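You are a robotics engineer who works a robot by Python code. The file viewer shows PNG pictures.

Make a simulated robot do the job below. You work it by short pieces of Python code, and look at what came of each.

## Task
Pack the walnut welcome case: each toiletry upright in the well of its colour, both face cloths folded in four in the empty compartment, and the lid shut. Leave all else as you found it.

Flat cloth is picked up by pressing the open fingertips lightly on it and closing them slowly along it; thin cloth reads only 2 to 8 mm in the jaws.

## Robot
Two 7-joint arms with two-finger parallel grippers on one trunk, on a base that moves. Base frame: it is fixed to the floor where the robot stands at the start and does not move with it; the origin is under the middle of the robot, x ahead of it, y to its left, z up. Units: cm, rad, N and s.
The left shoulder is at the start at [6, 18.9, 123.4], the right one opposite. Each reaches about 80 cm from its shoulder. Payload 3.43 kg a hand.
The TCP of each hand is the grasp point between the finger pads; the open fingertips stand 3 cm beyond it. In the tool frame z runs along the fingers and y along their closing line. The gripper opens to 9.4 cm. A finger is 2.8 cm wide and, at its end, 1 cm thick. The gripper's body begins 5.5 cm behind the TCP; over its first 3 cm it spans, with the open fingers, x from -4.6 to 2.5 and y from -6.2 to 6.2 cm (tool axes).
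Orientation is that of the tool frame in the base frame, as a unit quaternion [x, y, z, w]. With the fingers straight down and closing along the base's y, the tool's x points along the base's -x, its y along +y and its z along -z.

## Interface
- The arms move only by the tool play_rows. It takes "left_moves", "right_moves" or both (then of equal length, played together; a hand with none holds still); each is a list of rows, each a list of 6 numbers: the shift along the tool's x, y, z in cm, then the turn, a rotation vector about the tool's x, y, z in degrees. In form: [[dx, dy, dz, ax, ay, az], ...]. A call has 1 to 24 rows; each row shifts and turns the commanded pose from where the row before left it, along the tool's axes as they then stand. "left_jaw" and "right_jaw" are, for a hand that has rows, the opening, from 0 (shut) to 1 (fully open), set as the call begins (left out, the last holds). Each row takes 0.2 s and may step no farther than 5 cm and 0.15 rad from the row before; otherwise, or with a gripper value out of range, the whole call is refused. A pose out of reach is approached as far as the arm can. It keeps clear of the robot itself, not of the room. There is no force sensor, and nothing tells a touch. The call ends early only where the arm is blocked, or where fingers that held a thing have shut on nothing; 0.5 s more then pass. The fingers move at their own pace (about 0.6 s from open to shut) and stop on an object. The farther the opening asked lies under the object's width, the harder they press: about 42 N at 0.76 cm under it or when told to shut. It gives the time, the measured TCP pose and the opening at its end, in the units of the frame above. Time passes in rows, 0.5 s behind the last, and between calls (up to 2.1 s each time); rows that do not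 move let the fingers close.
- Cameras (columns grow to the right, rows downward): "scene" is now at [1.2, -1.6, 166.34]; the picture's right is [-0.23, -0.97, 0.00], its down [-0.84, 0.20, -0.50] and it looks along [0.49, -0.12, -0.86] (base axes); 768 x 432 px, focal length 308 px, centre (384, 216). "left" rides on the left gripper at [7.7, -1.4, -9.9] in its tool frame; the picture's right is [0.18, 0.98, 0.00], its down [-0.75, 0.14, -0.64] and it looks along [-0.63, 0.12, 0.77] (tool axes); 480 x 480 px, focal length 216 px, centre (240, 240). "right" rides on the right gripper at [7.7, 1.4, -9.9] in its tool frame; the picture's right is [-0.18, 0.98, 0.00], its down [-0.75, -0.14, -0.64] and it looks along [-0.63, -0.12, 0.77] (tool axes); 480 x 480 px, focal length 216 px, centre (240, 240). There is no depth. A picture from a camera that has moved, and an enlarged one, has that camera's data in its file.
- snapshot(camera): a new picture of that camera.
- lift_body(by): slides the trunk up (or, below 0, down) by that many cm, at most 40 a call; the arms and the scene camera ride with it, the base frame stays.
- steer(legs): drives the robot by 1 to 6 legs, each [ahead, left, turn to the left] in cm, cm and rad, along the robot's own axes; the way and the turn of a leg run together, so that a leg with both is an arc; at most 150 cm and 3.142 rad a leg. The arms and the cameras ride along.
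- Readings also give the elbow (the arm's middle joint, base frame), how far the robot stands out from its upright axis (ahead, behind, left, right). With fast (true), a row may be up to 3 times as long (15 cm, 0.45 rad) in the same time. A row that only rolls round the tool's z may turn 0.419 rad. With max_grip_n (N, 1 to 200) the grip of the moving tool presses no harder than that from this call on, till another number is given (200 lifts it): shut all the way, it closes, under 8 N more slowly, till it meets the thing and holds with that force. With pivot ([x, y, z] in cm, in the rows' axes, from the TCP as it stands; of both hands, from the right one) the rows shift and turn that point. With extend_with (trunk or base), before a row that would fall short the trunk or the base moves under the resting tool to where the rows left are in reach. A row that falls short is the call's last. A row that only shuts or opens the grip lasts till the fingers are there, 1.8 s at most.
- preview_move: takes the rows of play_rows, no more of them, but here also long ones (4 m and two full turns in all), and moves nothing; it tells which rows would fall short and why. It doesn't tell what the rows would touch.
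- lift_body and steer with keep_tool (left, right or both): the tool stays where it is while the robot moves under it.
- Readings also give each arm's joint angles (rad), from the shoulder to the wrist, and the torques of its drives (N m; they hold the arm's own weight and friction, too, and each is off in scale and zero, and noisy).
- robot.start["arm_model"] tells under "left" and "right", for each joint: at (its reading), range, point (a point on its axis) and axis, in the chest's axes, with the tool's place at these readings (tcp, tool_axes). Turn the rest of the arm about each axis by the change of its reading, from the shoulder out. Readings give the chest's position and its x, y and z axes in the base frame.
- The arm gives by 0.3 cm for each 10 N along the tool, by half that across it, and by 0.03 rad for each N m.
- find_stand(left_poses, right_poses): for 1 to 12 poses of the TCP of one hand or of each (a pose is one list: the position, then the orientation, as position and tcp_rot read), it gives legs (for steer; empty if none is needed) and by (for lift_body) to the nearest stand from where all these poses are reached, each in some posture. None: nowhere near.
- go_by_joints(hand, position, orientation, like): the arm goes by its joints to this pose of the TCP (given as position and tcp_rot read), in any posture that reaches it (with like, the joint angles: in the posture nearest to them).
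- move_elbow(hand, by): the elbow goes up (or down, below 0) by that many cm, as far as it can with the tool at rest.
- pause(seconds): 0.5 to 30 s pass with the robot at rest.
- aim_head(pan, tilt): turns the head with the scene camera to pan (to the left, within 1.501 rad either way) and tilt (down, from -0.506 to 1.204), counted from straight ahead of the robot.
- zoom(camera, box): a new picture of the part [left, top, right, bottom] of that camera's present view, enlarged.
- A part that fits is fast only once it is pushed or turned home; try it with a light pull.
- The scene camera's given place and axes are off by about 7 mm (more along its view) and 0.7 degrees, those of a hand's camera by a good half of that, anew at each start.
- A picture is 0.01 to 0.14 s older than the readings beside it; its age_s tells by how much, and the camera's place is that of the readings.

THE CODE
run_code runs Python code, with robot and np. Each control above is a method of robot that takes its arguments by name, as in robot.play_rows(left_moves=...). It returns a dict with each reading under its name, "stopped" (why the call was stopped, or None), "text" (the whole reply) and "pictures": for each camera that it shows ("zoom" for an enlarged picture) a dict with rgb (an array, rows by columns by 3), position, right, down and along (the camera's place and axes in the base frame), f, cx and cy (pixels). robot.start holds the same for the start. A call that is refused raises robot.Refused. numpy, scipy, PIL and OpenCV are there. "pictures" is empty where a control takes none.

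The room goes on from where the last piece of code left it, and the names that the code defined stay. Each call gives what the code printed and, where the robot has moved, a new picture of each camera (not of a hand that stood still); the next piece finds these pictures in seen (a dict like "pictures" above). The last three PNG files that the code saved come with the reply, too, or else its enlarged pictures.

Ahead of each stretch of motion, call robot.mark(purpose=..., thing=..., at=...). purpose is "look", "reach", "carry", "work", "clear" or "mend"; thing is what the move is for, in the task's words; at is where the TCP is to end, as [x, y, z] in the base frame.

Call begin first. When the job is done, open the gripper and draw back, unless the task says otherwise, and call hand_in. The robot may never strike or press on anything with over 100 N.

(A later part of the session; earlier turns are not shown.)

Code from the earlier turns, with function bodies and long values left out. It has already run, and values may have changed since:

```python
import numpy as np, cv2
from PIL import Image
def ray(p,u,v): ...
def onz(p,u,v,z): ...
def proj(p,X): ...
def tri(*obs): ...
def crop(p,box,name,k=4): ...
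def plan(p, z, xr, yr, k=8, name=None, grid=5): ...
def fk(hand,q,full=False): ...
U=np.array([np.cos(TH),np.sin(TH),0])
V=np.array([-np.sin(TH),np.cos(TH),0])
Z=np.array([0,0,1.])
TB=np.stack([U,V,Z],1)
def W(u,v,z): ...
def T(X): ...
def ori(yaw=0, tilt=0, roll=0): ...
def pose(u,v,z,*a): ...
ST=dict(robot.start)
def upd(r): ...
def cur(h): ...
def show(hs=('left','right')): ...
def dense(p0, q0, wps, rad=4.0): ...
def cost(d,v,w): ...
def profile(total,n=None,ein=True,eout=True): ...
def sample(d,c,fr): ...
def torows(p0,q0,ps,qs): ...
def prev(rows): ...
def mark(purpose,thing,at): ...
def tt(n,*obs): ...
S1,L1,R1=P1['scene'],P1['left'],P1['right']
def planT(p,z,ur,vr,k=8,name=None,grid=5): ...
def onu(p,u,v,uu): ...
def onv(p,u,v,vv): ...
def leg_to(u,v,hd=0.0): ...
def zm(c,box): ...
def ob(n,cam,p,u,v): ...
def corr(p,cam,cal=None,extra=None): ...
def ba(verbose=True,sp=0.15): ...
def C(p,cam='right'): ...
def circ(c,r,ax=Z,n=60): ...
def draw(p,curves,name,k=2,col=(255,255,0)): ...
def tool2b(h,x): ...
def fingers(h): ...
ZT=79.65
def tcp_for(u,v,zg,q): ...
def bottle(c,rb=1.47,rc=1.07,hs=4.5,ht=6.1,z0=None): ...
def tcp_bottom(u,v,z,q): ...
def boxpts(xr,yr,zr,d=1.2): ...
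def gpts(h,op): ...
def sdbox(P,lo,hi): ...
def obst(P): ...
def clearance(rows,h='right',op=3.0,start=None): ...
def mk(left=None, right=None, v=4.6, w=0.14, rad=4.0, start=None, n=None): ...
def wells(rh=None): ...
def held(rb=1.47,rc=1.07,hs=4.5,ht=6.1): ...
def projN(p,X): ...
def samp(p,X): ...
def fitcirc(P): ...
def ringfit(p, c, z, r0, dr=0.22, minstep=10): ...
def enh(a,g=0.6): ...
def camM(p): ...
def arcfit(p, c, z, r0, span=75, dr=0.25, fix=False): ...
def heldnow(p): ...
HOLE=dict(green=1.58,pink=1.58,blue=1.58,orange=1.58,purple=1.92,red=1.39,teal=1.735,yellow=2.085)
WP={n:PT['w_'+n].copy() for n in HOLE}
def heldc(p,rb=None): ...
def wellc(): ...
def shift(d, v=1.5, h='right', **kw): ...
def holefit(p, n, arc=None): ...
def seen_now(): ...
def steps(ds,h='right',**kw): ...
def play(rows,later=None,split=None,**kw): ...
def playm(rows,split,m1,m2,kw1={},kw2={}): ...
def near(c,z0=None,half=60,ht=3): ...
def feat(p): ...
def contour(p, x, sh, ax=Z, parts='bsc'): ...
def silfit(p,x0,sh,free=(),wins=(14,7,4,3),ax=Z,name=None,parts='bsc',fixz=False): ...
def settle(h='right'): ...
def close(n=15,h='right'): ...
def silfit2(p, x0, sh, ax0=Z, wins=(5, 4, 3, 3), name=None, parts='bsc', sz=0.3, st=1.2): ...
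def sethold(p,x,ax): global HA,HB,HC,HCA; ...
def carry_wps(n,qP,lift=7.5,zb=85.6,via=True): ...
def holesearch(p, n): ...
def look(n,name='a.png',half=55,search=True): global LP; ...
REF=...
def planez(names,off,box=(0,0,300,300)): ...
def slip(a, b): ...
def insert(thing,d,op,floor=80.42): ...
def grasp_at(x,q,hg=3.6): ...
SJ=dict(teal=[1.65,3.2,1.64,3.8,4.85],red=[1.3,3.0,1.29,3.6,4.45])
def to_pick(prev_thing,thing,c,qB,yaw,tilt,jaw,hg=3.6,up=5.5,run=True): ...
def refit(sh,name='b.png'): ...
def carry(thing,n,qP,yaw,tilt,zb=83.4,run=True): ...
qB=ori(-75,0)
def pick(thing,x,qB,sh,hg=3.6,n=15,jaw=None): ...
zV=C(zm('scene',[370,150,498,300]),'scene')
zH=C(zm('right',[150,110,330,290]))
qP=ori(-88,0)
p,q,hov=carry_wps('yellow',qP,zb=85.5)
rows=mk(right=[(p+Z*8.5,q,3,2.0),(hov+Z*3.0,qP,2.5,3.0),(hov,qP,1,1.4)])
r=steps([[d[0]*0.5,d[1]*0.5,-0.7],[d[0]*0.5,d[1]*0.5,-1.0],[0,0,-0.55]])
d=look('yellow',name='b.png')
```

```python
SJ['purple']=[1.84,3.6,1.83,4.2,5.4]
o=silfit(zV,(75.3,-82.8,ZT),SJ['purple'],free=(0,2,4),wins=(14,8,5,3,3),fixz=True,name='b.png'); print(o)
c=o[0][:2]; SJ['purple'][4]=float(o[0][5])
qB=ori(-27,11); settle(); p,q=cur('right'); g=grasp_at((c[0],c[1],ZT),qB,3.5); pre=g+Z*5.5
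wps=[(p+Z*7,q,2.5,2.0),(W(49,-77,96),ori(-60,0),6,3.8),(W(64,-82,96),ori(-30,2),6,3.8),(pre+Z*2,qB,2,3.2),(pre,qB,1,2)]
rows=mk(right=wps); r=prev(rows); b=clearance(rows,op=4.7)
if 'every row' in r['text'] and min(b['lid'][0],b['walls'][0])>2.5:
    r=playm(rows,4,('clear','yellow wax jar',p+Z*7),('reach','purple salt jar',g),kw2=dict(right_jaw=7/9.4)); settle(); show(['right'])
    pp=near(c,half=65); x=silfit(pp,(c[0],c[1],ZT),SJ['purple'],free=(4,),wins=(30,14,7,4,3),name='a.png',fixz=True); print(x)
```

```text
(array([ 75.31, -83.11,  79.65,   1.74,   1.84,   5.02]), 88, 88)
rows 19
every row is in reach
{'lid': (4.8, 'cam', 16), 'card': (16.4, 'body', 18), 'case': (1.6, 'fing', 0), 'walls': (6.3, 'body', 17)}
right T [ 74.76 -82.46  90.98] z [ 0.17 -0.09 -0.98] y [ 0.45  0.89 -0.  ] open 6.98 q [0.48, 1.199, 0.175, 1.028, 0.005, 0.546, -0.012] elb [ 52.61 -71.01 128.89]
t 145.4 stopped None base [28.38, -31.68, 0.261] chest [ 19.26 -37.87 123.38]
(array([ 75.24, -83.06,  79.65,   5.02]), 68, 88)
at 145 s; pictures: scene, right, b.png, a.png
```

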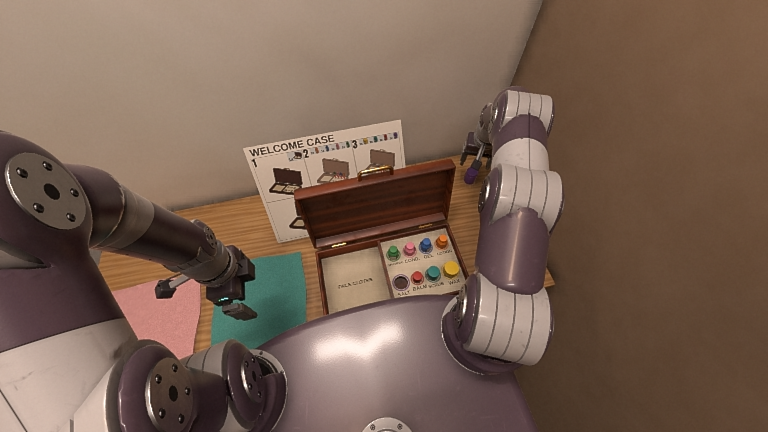

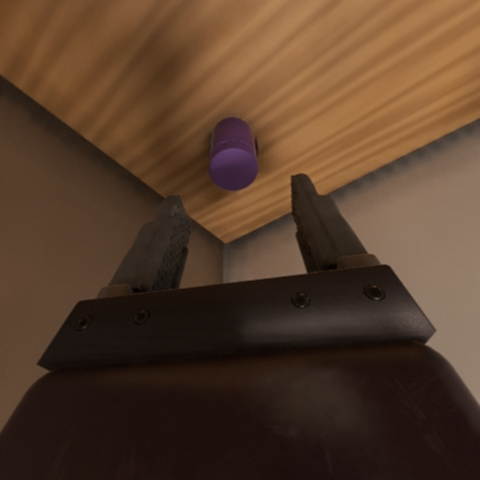

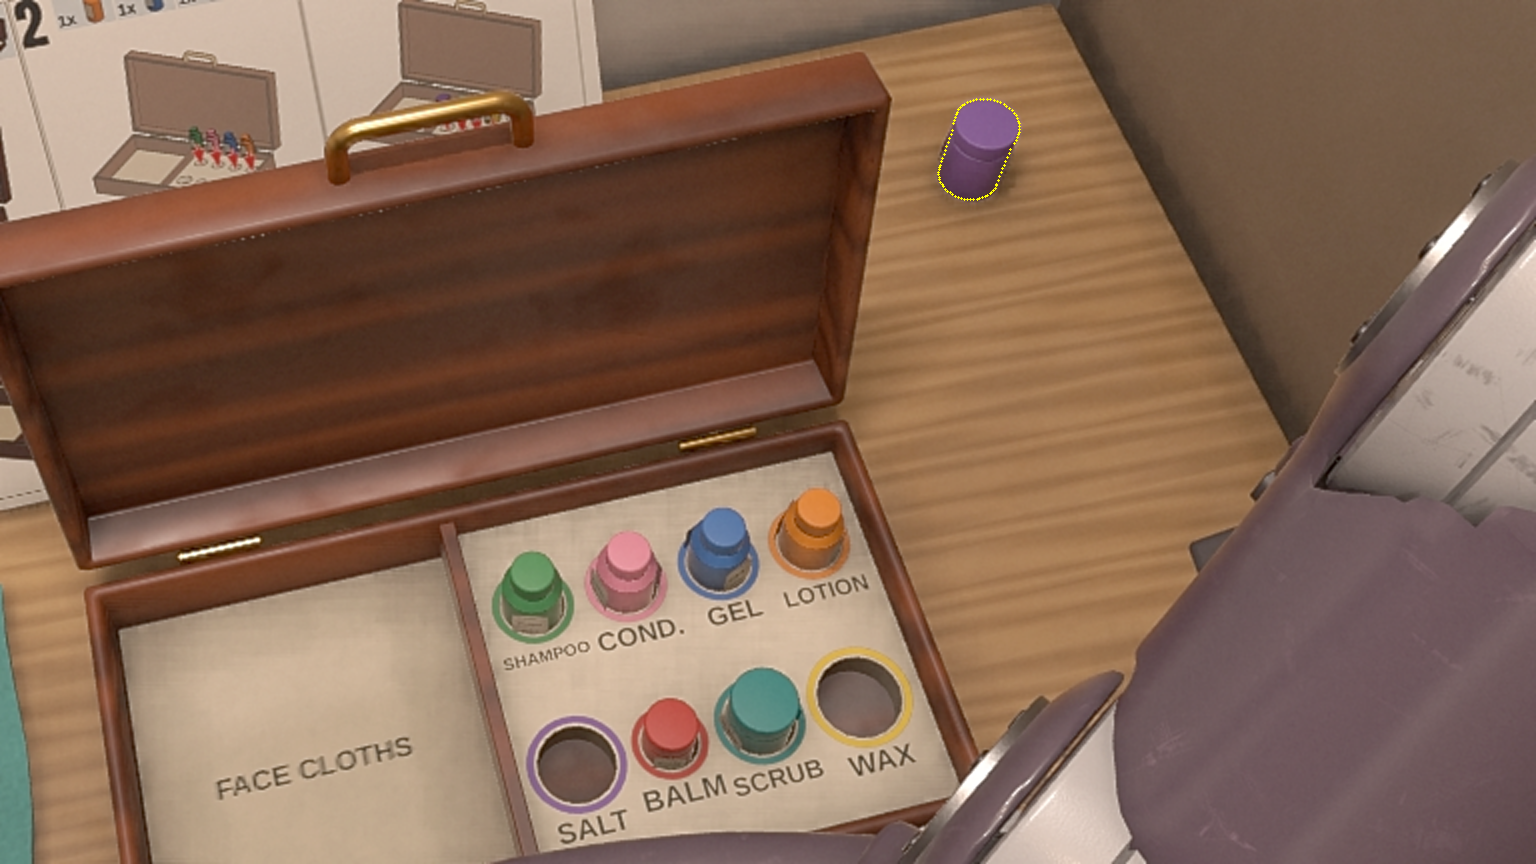

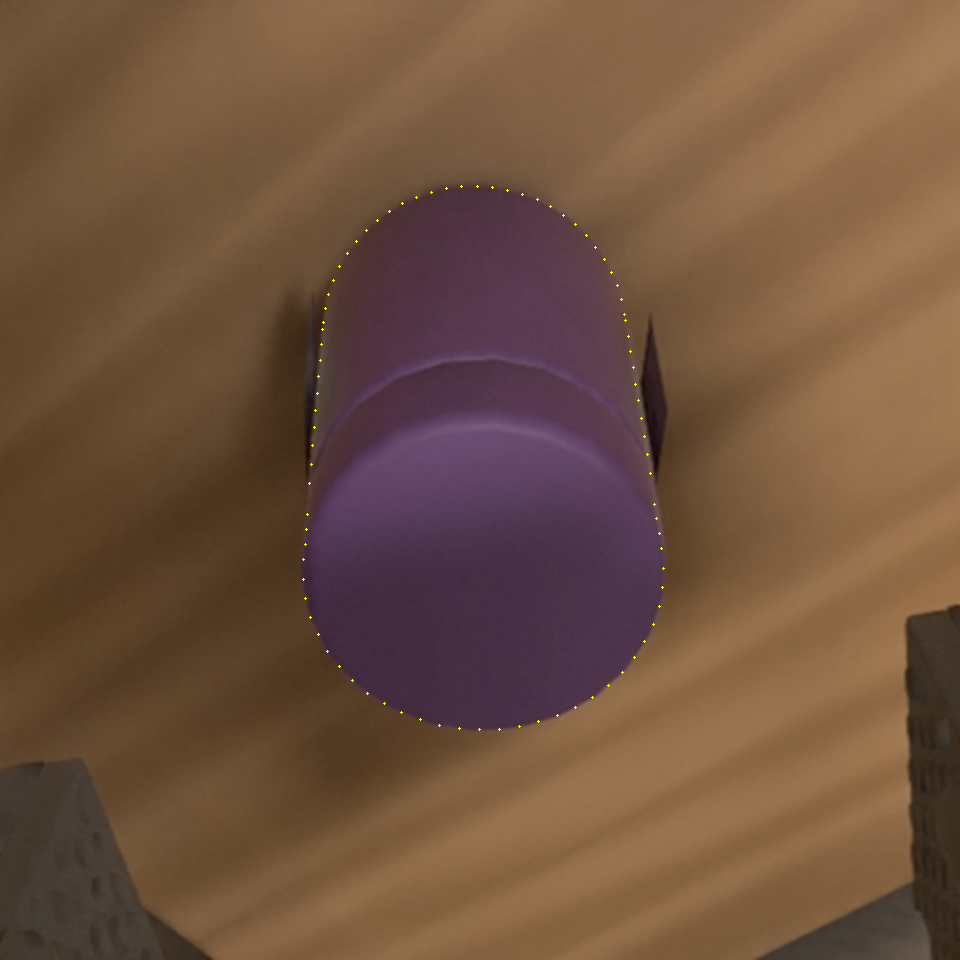

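```python
SJ['purple']=[1.83,3.4,1.82,4.0,5.02]
ok=pick('purple salt jar',(75.24,-83.06,79.65),qB,SJ['purple'],hg=3.5)
if ok:
    HR=1.83; WP['purple']=np.r_[np.array(REF['purple'])+[-0.45,-0.2],82.5]
    qP=ori(-88,11); p,q,hov=carry_wps('purple',qP,zb=85.6)
    wps=[(p+Z*8-U*1,q,3,2.2),(W(63,-82,96),ori(-30,2),6,4),(W(50,-76,97),ori(-55,0),6,4),(W(46,-60,96.5),ori(-80,2),5,3.5),(hov+Z*3,qP,2.5,3),(hov,qP,1,1.4)]
    rows=mk(right=wps); r=prev(rows); b=clearance(rows,op=3.7)
```

```text
fit [75.26, -83.06, 79.68, 0.09, -0.34] 63 of 88
in tool [-0.21 -0.2   2.38]
right T [ 74.73 -82.53  85.4 ] z [ 0.17 -0.09 -0.98] y [0.45 0.89 0.  ] open 3.63 q [0.482, 1.367, 0.162, 0.901, 0.002, 0.52, -0.012] elb [ 53.07 -71.23 123.92]
t 150.0 stopped None base [28.38, -31.68, 0.261] chest [ 19.28 -37.88 123.38]
fit [75.24, -83.03, 79.75, -0.55, -1.65] 54 of 88
HB [ 0.49 -0.19  5.69] HA [-0.16 -0.01 -0.99]
rows 22
every row is in reach
{'lid': (4.7, 'cam', 3), 'card': (16.2, 'body', 0), 'case': (4.0, 'fing', 21), 'walls': (6.3, 'body', 0)}
at 150 s; pictures: scene, right, b.png, a.png
```

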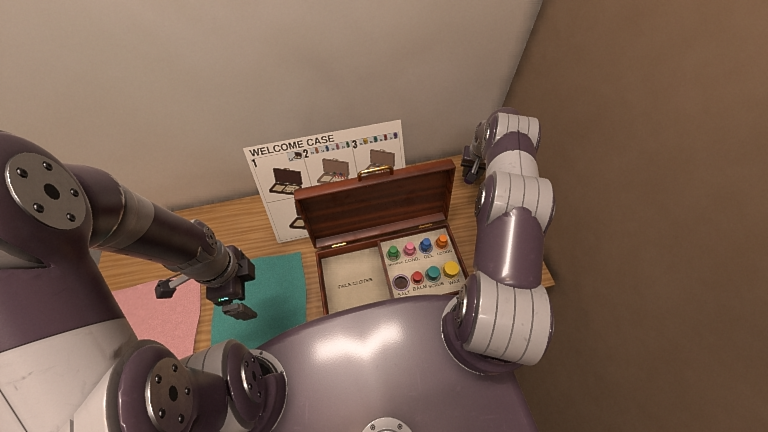

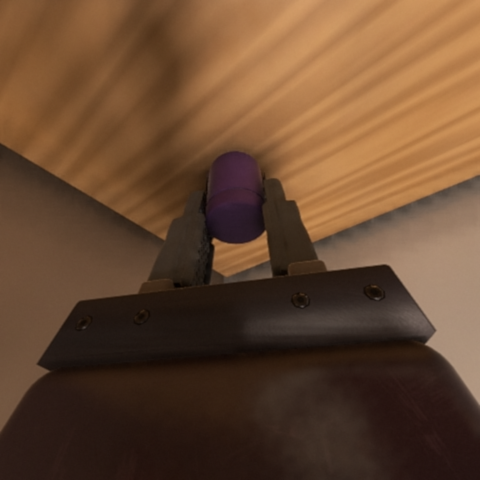

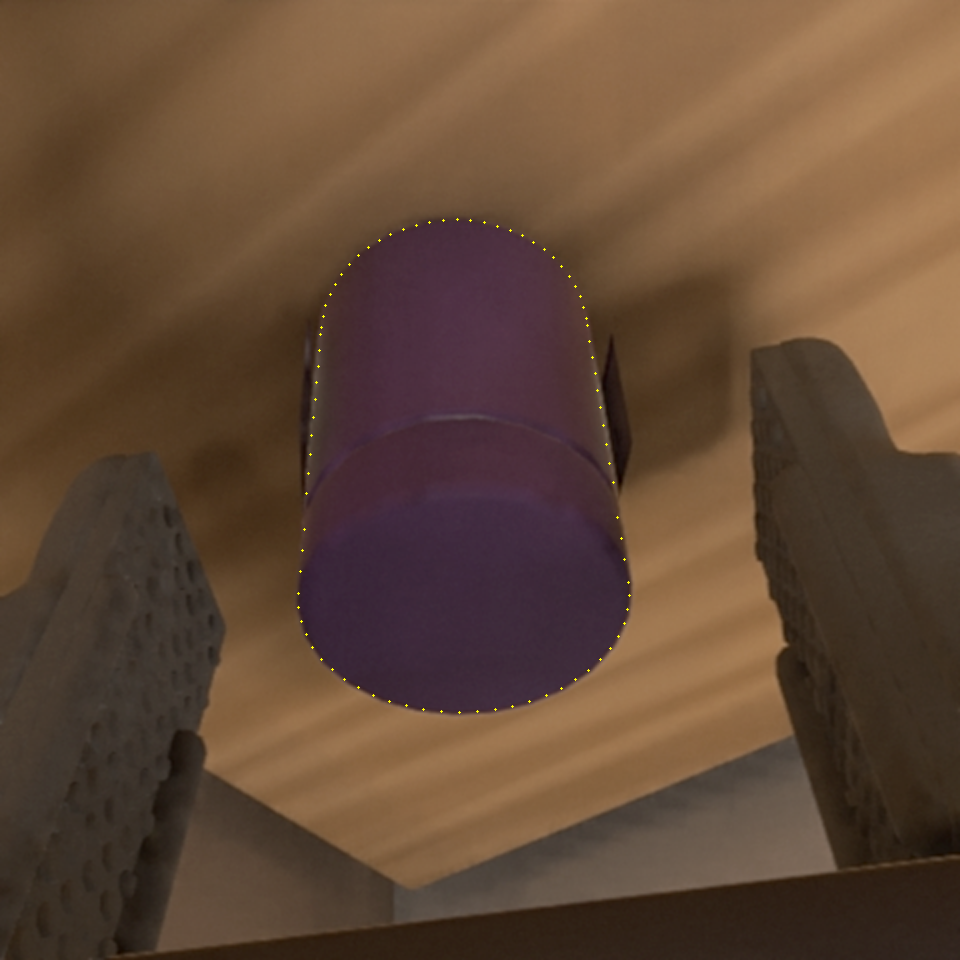

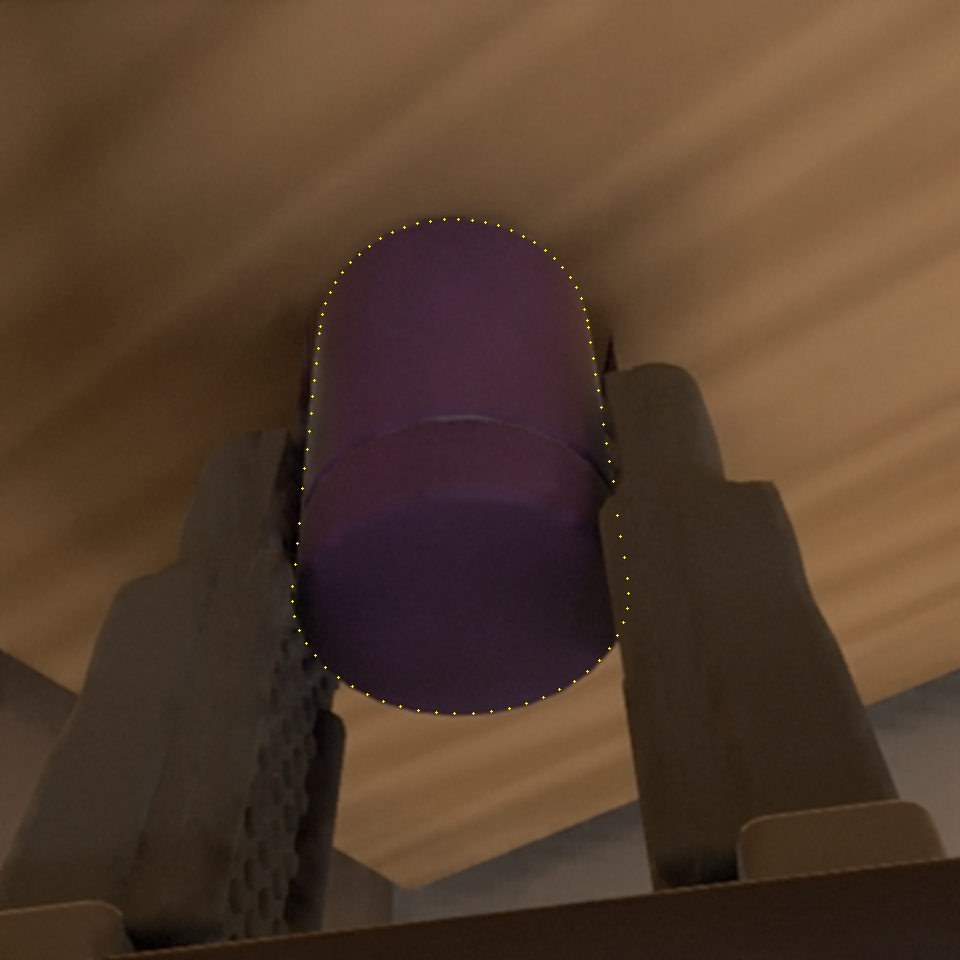

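```python
zH=C(zm('right',[150,110,330,290])); sethold(zH,np.array([75.28,-83.09,79.63]),Z); HR=1.845
p,q,hov=carry_wps('purple',qP,zb=85.6)
wps=[(p+Z*8-U*1,q,3,2.2),(W(63,-82,96),ori(-30,2),6,4),(W(50,-76,97),ori(-55,0),6,4),(W(46,-60,96.5),ori(-80,2),5,3.5),(hov+Z*3,qP,2.5,3),(hov,qP,1,1.4)]
rows=mk(right=wps); mark('carry','purple salt jar',hov); r=play(rows); show(['right']); d=look('purple')
```

```text
HB [ 0.45 -0.22  5.82] HA [-0.19 -0.   -0.98]
right T [ 45.12 -49.69  91.4 ] z [ 0.01 -0.19 -0.98] y [1.   0.03 0.  ] open 3.63 q [-0.499, -0.058, 1.478, 1.58, -0.658, 0.281, 2.684] elb [ 38.5  -49.36 137.89]
t 155.0 stopped None base [28.38, -31.68, 0.261] chest [ 19.19 -37.76 123.06]
held [44.97, -50.54, 85.63] [-0.003, -0.003, 1.0] hole (array([ 44.94, -50.86]), 64, 63) was [ 44.94 -50.48  82.5 ]
offset [-0.03 -0.32 -3.13]
at 155 s; pictures: scene, right, a.png
```

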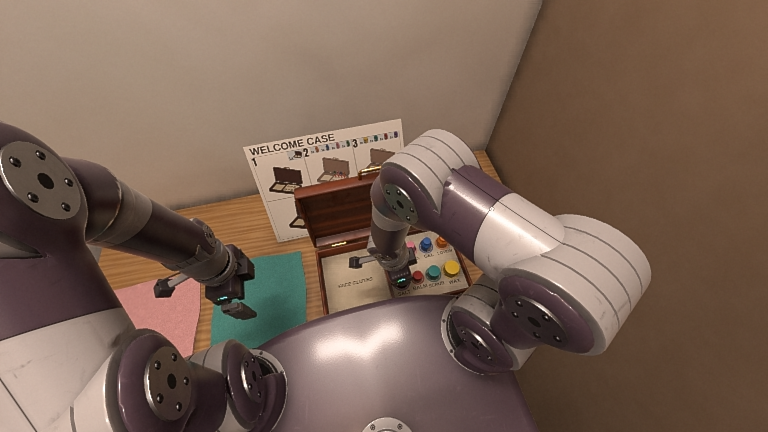

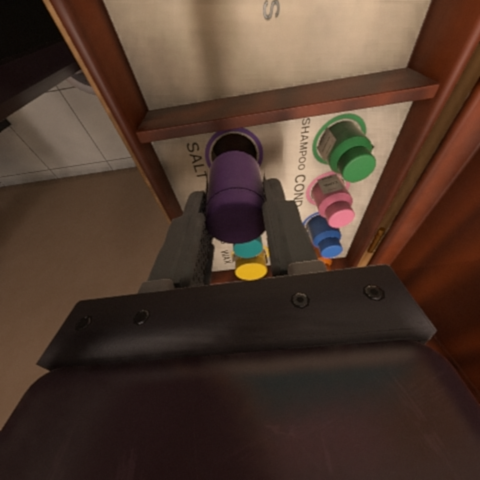

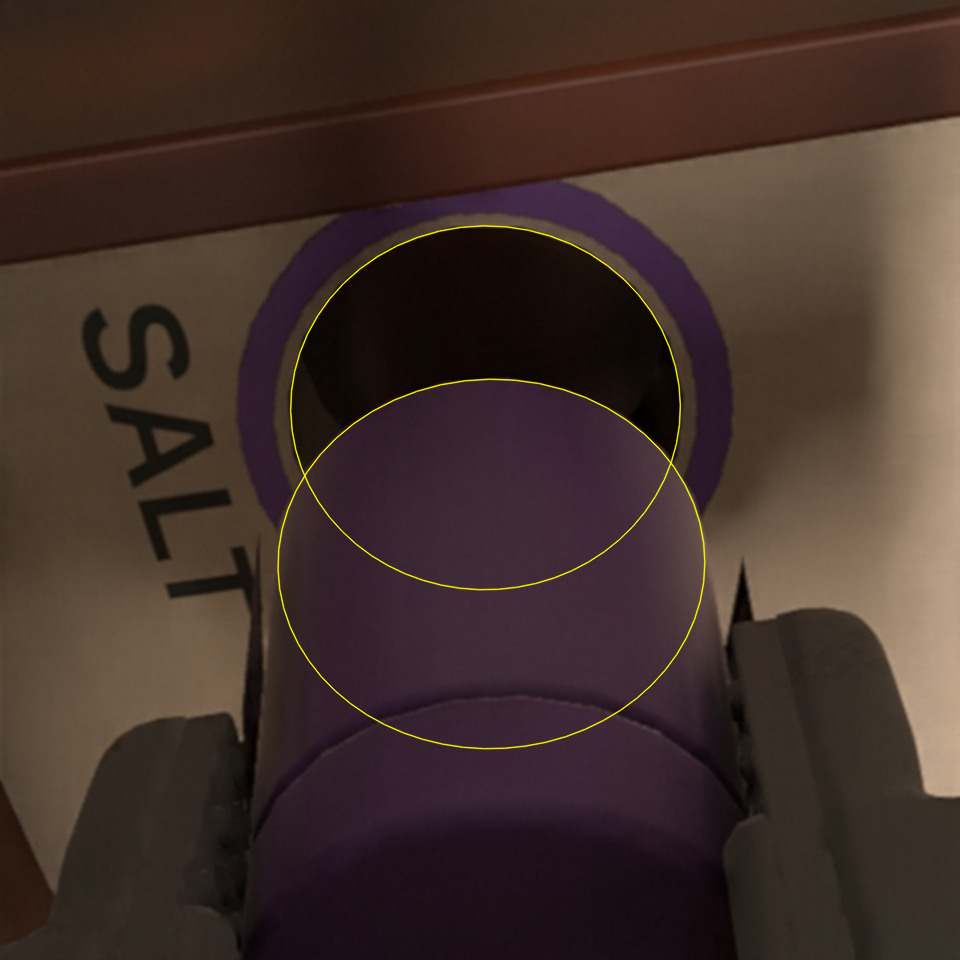

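```python
p,q=cur('right'); r=prev(mk(right=[(p+TB@(d+[0,0,-2.1]),q)],v=1))
mark('carry','purple salt jar',cur('right')[0]+TB@(d+[0,0,-2.0]))
r=steps([[d[0]*0.5,d[1]*0.5,-0.7],[d[0]*0.5,d[1]*0.5,-1.1],[0,0,-0.6]])
d=look('purple',name='b.png')
pz=C(zm('right',[180,60,420,300])); off=WP['purple'][:2]-REF['purple']
for n in('green','pink'):
    o=ringfit(pz,np.array(REF[n])+off,82.5,2.09,0.12,minstep=25); print(n,o,np.linalg.norm(o[0][:2]-WP['purple'][:2]),np.linalg.norm(np.subtract(REF[n],REF['purple'])))
```

```text
rows 7
every row is in reach
right T [ 45.07 -50.    89.06] z [ 0.01 -0.19 -0.98] y [1.   0.03 0.  ] open 3.63 q [-0.489, 0.024, 1.531, 1.491, -0.773, 0.246, 2.794] elb [ 39.53 -48.99 135.81]
t 156.2 stopped None base [28.38, -31.68, 0.261] chest [ 19.18 -37.76 123.12]
held [44.92, -50.85, 83.29] [-0.004, -0.003, 1.0] hole (array([ 44.9 , -50.86]), 44, 44) was [ 44.94 -50.86  82.5 ]
offset [-0.01 -0.01 -0.79]
green (array([ 53.47, -51.03,   2.09]), 68, 58) 8.567251803578495 8.516444387184125
pink (array([ 53.39, -55.96,   2.09]), 45, 37) 9.892816648050257 9.793708235392762
at 156 s; pictures: scene, right, b.png
```

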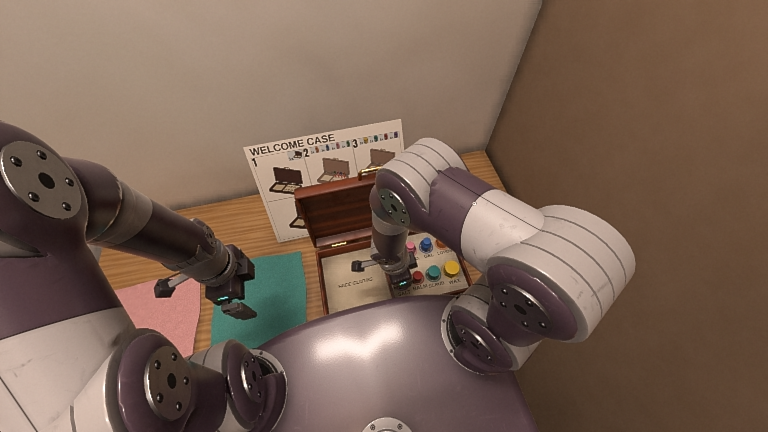

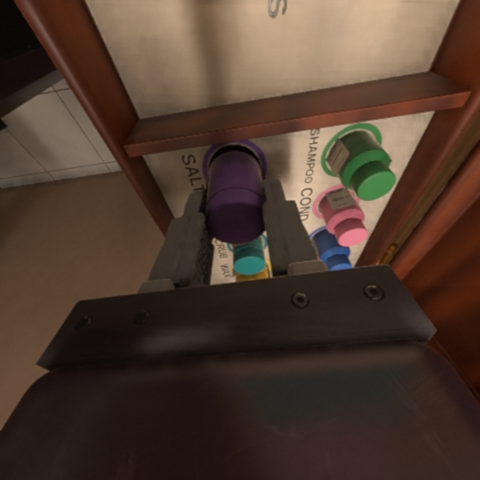

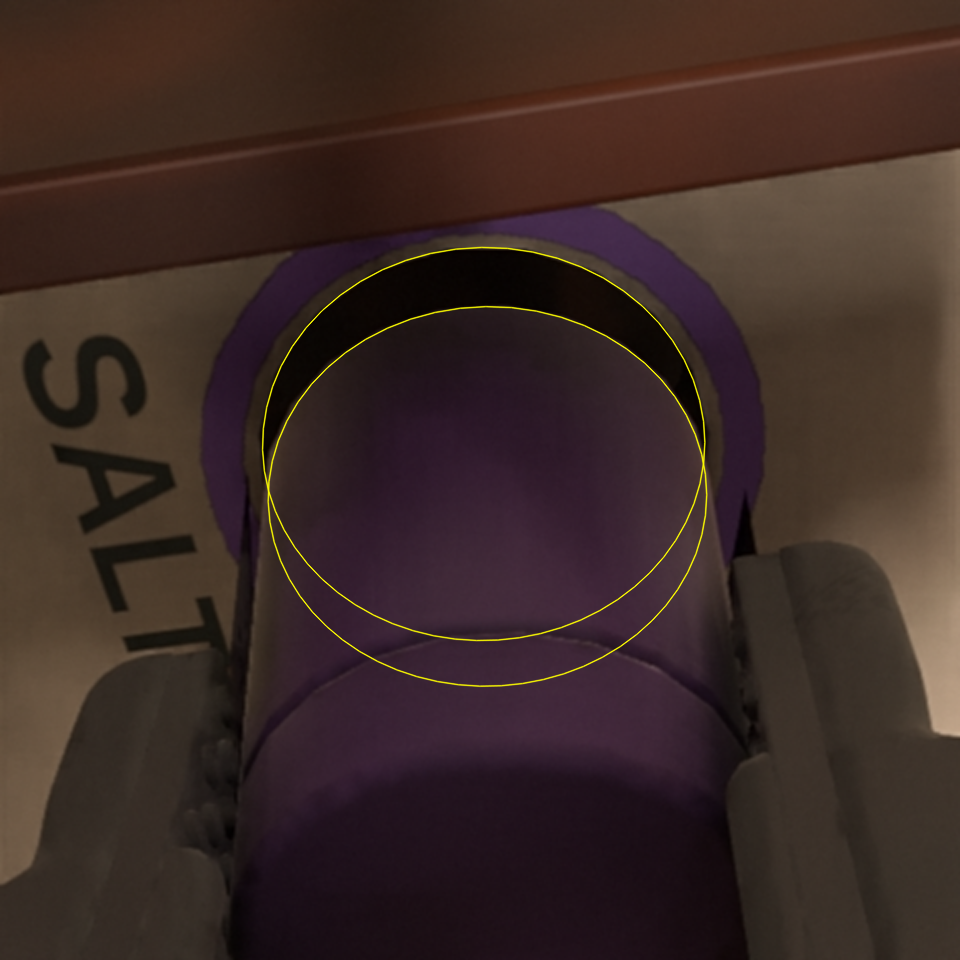

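```python
ok=insert('purple salt jar',d+[0,0.045,0],4.45,floor=80.55)
zT=zm('left',[170,60,400,290]); zT2=zm('scene',[100,230,330,380])
```

```text
right T [ 45.08 -49.94  86.37] z [ 0.01 -0.19 -0.98] y [1.   0.03 0.  ] open 3.63 q [-0.492, 0.129, 1.581, 1.368, -0.876, 0.225, 2.902] elb [ 40.38 -48.5  133.29]
t 157.8 stopped None base [28.38, -31.68, 0.261] chest [ 19.22 -37.72 123.21]
slip (1, 1, 0.85) bottom [ 44.92 -50.8   80.59]
right T [ 45.03 -50.05  86.25] z [ 0.01 -0.19 -0.98] y [1.   0.03 0.  ] open 4.41 q [-0.489, 0.131, 1.588, 1.363, -0.88, 0.225, 2.901] elb [ 40.35 -48.62 133.2 ]
t 159.0 stopped None base [28.38, -31.68, 0.261] chest [ 19.21 -37.74 123.2 ]
at 159 s; pictures: scene, right, a.png
```

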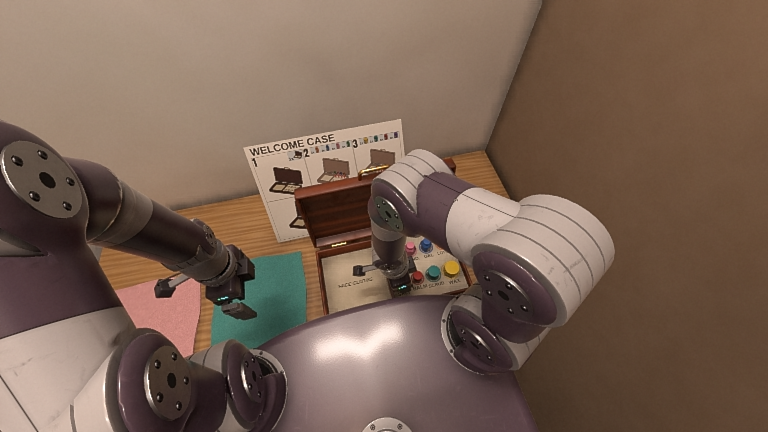

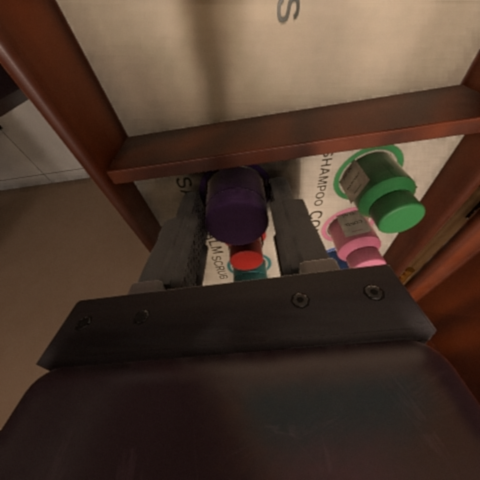

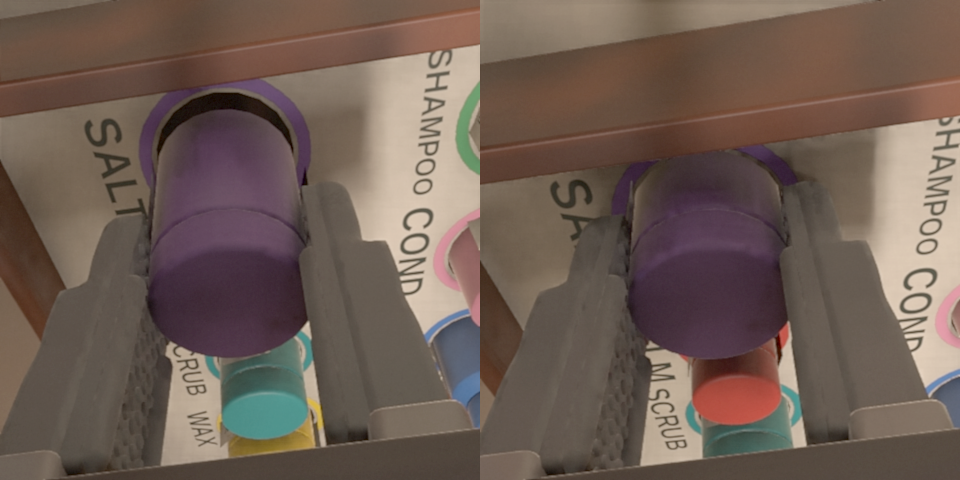

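```python
Image.fromarray(cv2.resize(enh(zT['rgb'],0.8),None,fx=2,fy=2,interpolation=cv2.INTER_CUBIC)).save('a.png')
planT(C(S1,'scene'),80.0,(30,75),(-50,40),12,'b.png',5)
zT3=zm('left',[180,120,350,220]); Image.fromarray(cv2.resize(enh(zT3['rgb'],0.8),None,fx=2.5,fy=2.5,interpolation=cv2.INTER_CUBIC)).save('c.png')
```

```text
at 159 s; pictures: a.png, b.png, c.png
```

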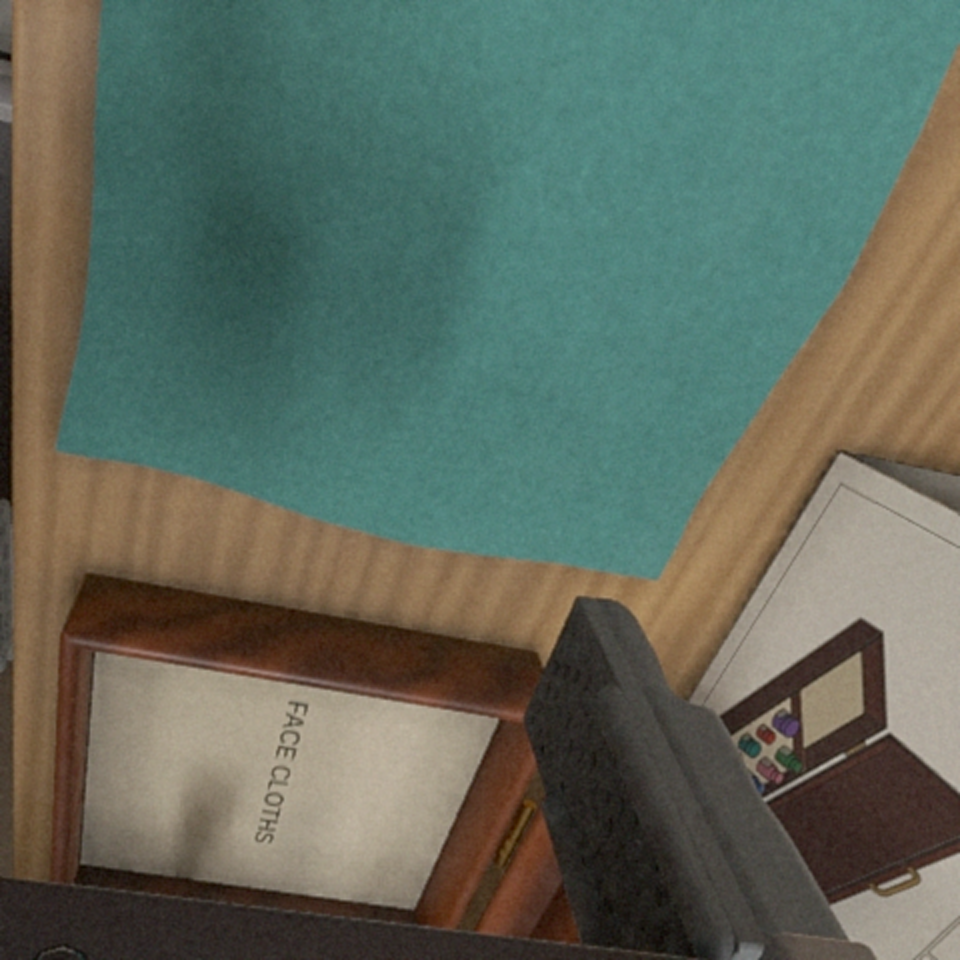

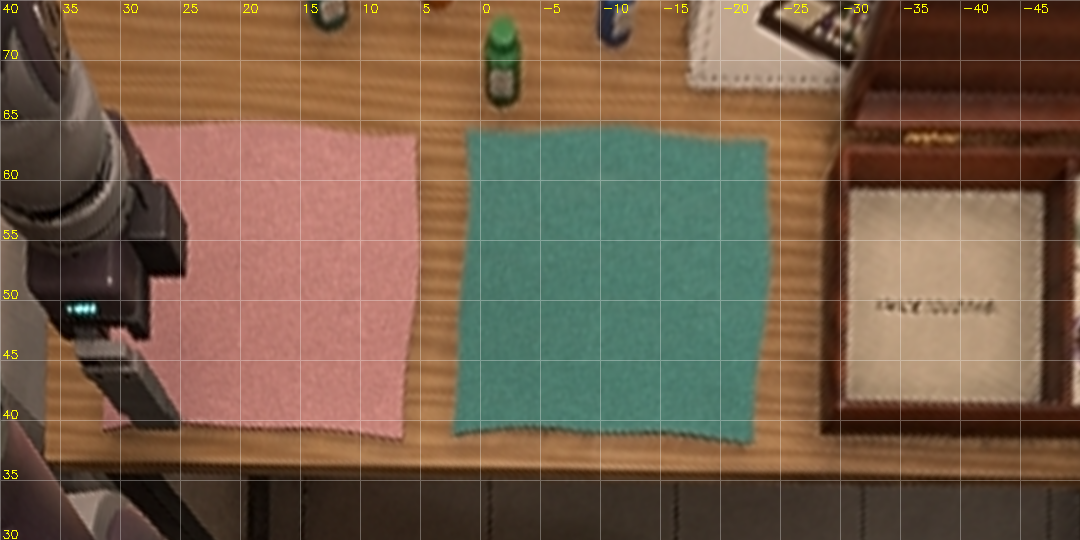

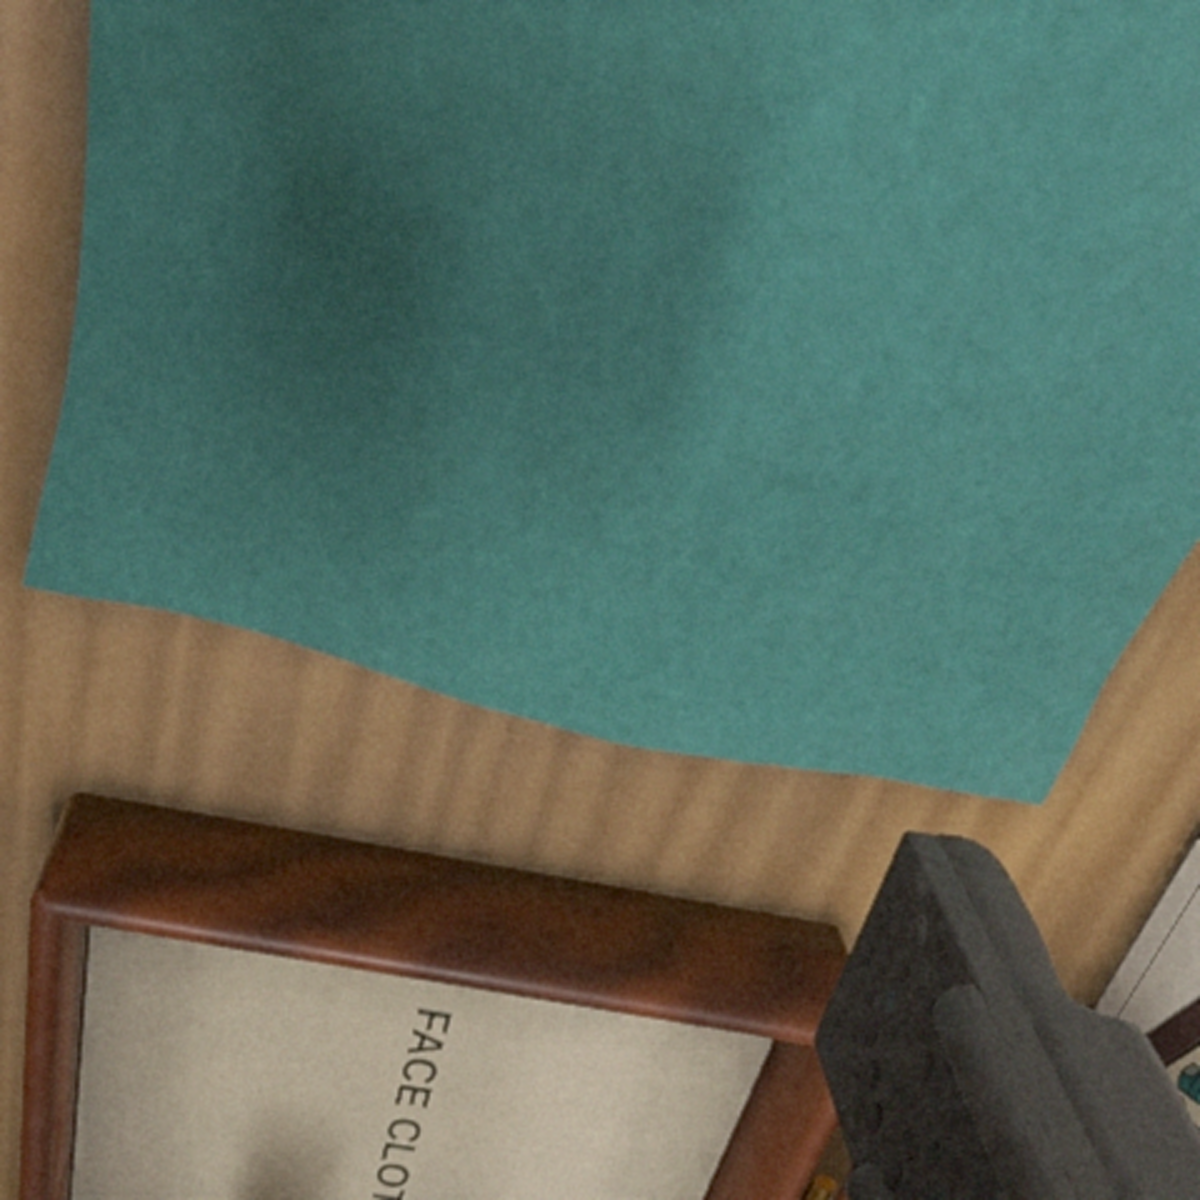

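```python
settle(); p,q=cur('right')
rows=mk(right=[(p+Z*6.5,q,2.5,2.0),(W(47,-52,100),ori(-35,0),1,3.5)]); r=prev(rows); b=clearance(rows,op=4.5)
if 'every row' in r['text']:
    mark('clear','purple salt jar',W(47,-52,100)); r=play(rows); show()
    if not r['stopped']:
        leg=leg_to(9,-3); print(leg); mark('reach','teal face cloth',W(37,-17,100))
        r=upd(robot.steer(legs=[leg])); settle(); settle('left'); show()
```

```text
rows 14
every row is in reach
{'lid': (8.8, 'body', 12), 'card': (20.4, 'fing', 0), 'case': (1.6, 'fing', 0), 'walls': (33.7, 'body', 13)}
left T [ 45.96 -15.77 104.07] z [ 0. -0. -1.] y [1.   0.01 0.  ] open 9.4 q [0.15, -0.08, 0.696, 2.267, 0.005, 0.258, -1.723] elb [ 35.63 -17.35 149.9 ]
right T [ 46.89 -51.87  99.97] z [ 0.01  0.   -1.  ] y [0.57 0.82 0.01] open 4.41 q [-0.213, 0.335, 0.398, 2.403, -1.009, -0.003, 1.831] elb [ 43.08 -52.75 147.6 ]
t 162.3 stopped None base [28.38, -31.68, 0.261] chest [ 19.17 -37.76 123.04]
[-10.26, 34.92, -0.0009]
left T [ 35.93  19.24 104.03] z [ 0. -0. -1.] y [1. 0. 0.] open 9.4 q [0.15, -0.08, 0.696, 2.265, 0.007, 0.258, -1.723] elb [ 25.59  17.61 149.89]
right T [ 36.76 -16.9  100.03] z [ 0. -0. -1.] y [0.57 0.82 0.  ] open 4.41 q [-0.218, 0.354, 0.367, 2.417, -1.007, 0.0, 1.834] elb [ 33.15 -17.75 147.61]
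t 165.0 stopped None base [9.41, -0.19, 0.257] chest [  9.05  -2.72 123.05]
at 165 s; pictures: scene, right, left
```

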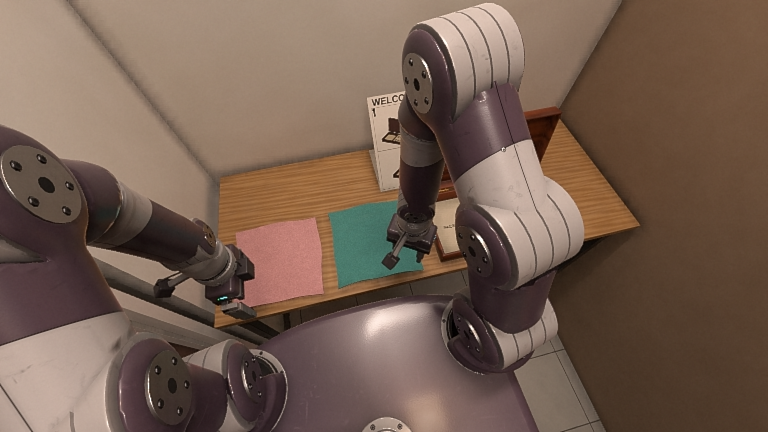

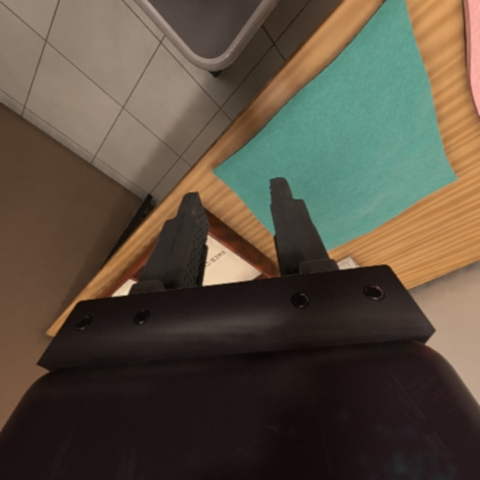

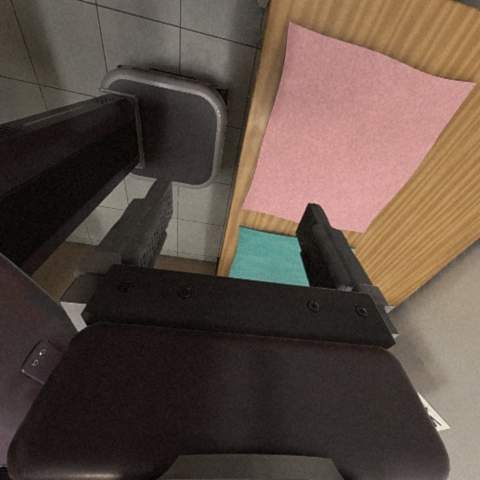

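```python
P6=dict(seen)
zS=C(zm('scene',[200,170,460,320]),'scene')
planT(zS,80.0,(30,75),(-35,45),12,'a.png',5)
print('room corner',[onu(C(P6['scene'],'scene'),*uv,88.5) for uv in[(75,0),(145,88),(213,175)]])
print(T(tri((C(P6['scene'],'scene'),145,88),(C(S1,'scene'),100,143))[0]))
zS2=zm('scene',[60,130,260,380])
```

```text
room corner [array([ 88.5 ,  36.86, 135.94]), array([ 88.5 ,  36.77, 116.31]), array([88.5 , 36.97, 81.6 ])]
[ 27.98   7.48 150.85]
at 165 s; pictures: a.png
```

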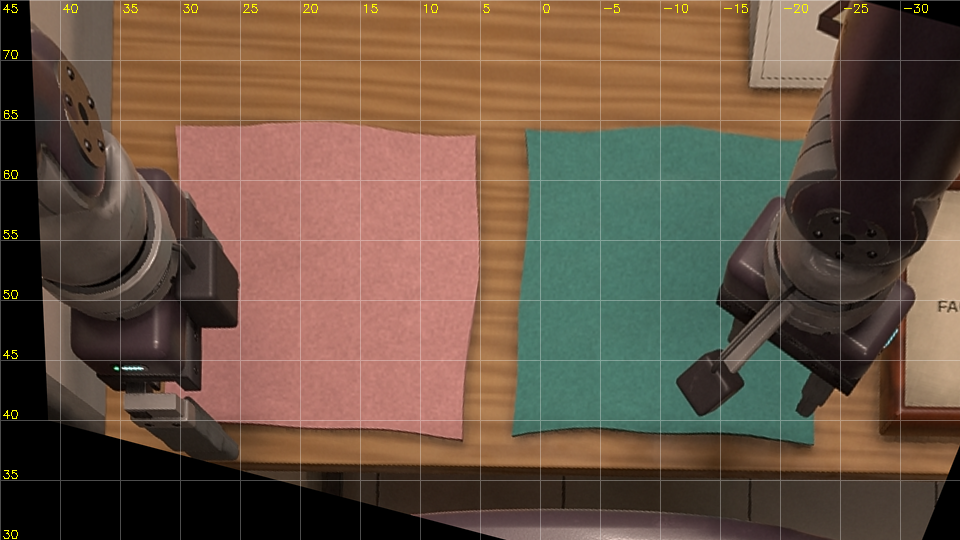

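```python
qL=ori(-91.8,0); qR=ori(88.2,0)
gl=W(51.6,-3.7,82.7); gr=W(51.15,-17.9,82.7)
rows=mk(left=[(gl+Z*10+V*2,qL,4),(gl+Z*5,qL,1,2.5)],right=[(W(49,-19,95),ori(70,0),4),(gr+Z*5,qR,1,3)]); r=prev(rows); b=clearance(rows,op=5.5)
if 'every row' in r['text']:
    mark('reach','teal face cloth',gr); r=play(rows,left_jaw=0.585,right_jaw=0.585); pl=settle('left'); pr=settle(); show()
    a=planT(C(pl,'left'),80.05,(33,70),(-28,8),14,None,5); b=planT(C(pr),80.05,(33,70),(-28,8),14,None,5)
    Image.fromarray(np.hstack([a,b])).save('a.png')
```

```text
rows 18
every row is in reach
{'lid': (8.7, 'body', 15), 'card': (14.5, 'fing', 17), 'case': (9.0, 'fing', 15), 'walls': (30.5, 'body', 17)}
left T [51.65 -3.68 87.64] z [ 0.  0. -1.] y [ 1.   -0.03  0.  ] open 5.5 q [-0.496, 0.852, 0.585, 1.328, -0.01, 0.374, -1.094] elb [ 39.7    2.59 132.09]
right T [ 50.94 -18.03  87.7 ] z [-0.  0. -1.] y [-1.    0.03  0.  ] open 5.54 q [-0.106, 1.108, -0.047, 1.97, -0.005, 0.112, -1.426] elb [ 44.51 -18.56 134.8 ]
t 170.6 stopped None base [9.4, -0.19, 0.257] chest [  9.22  -2.91 122.97]
at 171 s; pictures: scene, right, left, a.png
```

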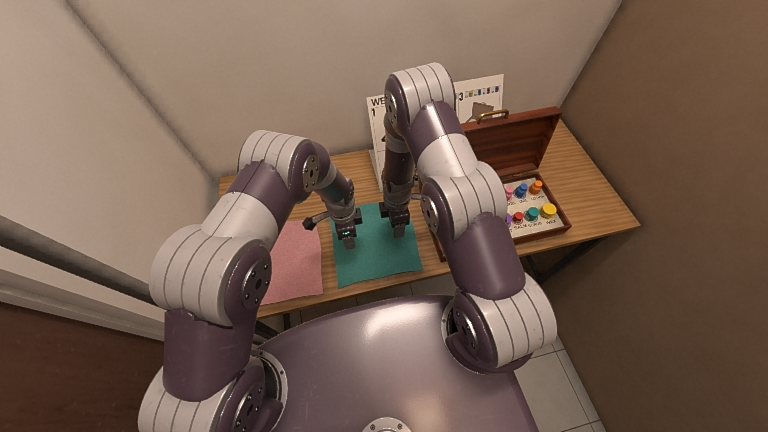

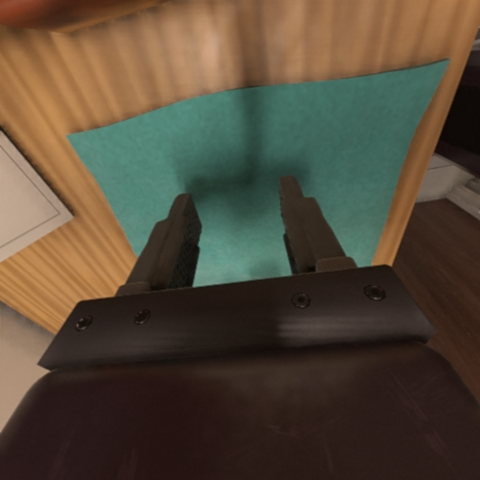

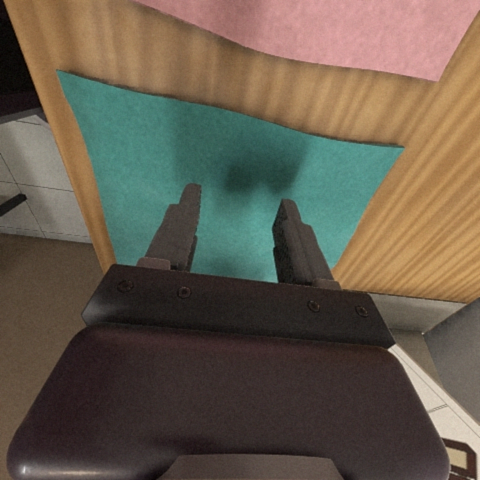

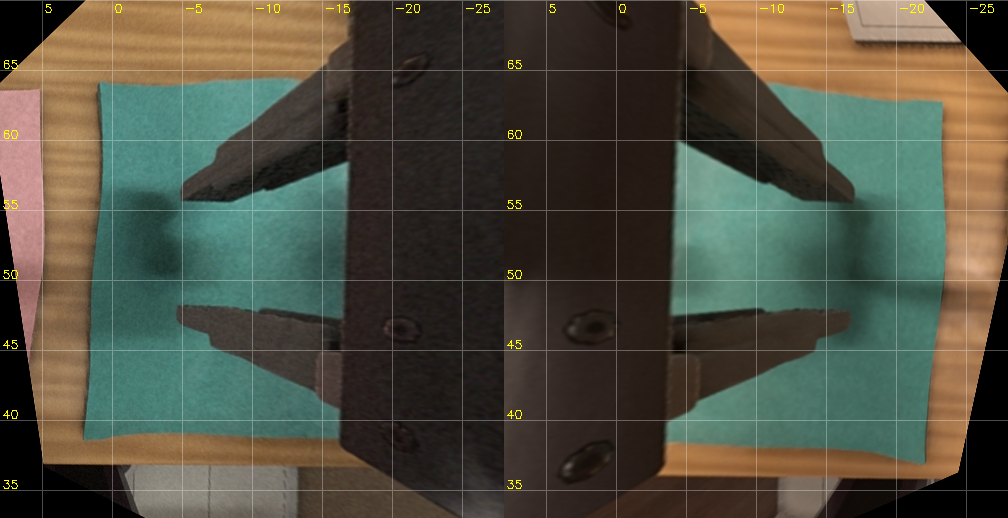

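```python
CM={}
def both(l=None,rr=None,**kw):
    # rows from the last commanded poses
    mkw={k:kw.pop(k) for k in('v','w','rad','n') if k in kw}
    rows=mk(left=l,right=rr,start=CM,**mkw); r=play(rows,**kw)
    for h,wp in(('left',l),('right',rr)):
        if wp is not None: CM[h]=(np.array(wp[-1][0]),wp[-1][1]) if not r['stopped'] else cur(h)
    return r
def lag():
    for h in CM:
        settle(h); print(h,'measured - commanded',T(cur(h)[0]-CM[h][0]),'open',ST[h+'_opening'],'tq',ST[h+'_joint torques'])
CM={h:cur(h) for h in('left','right')}
print(ST['left_joint torques'],ST['right_joint torques'])
gl=W(51.7,-3.7,82.6); gr=W(50.25,-17.6,82.85)
mark('reach','teal face cloth',gr)
r=both([(gl+Z*1.2,qL,0.5,1.5),(gl,qL,0.5,0.5)],[(gr+Z*1.2,qR,0.5,1.5),(gr,qR,0.5,0.5)]); show(); lag()
zl=zm('left',[150,130,330,310]); zr=zm('right',[150,130,330,310])
```

```text
[-0.08, -15.37, -7.79, -4.15, 0.03, -0.08, 0.07] [-1.03, -19.96, -9.44, -1.07, 0.08, -0.05, 0.14]
left T [51.67 -3.78 83.16] z [ 0.  0. -1.] y [ 1.   -0.03  0.  ] open 5.5 q [-0.494, 1.004, 0.576, 1.216, -0.002, 0.344, -1.107] elb [ 40.71   2.09 128.01]
right T [ 50.48 -17.53  83.2 ] z [-0. -0. -1.] y [-1.    0.03  0.  ] open 5.5 q [-0.119, 1.23, -0.014, 1.878, -0.019, 0.049, -1.4] elb [ 45.79 -18.08 130.61]
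t 172.4 stopped None base [9.4, -0.18, 0.257] chest [  8.99  -2.83 123.  ]
left measured - commanded [ 0.01 -0.07  0.53] open 5.5 tq [-0.66, -10.17, -4.92, -3.66, 0.16, -0.68, 0.02]
right measured - commanded [0.03 0.04 0.36] open 5.5 tq [-1.72, -14.35, -6.48, -0.46, 0.19, 0.08, 0.11]
at 172 s; pictures: scene, right, left, 308_zoom.png, 309_zoom.png
```

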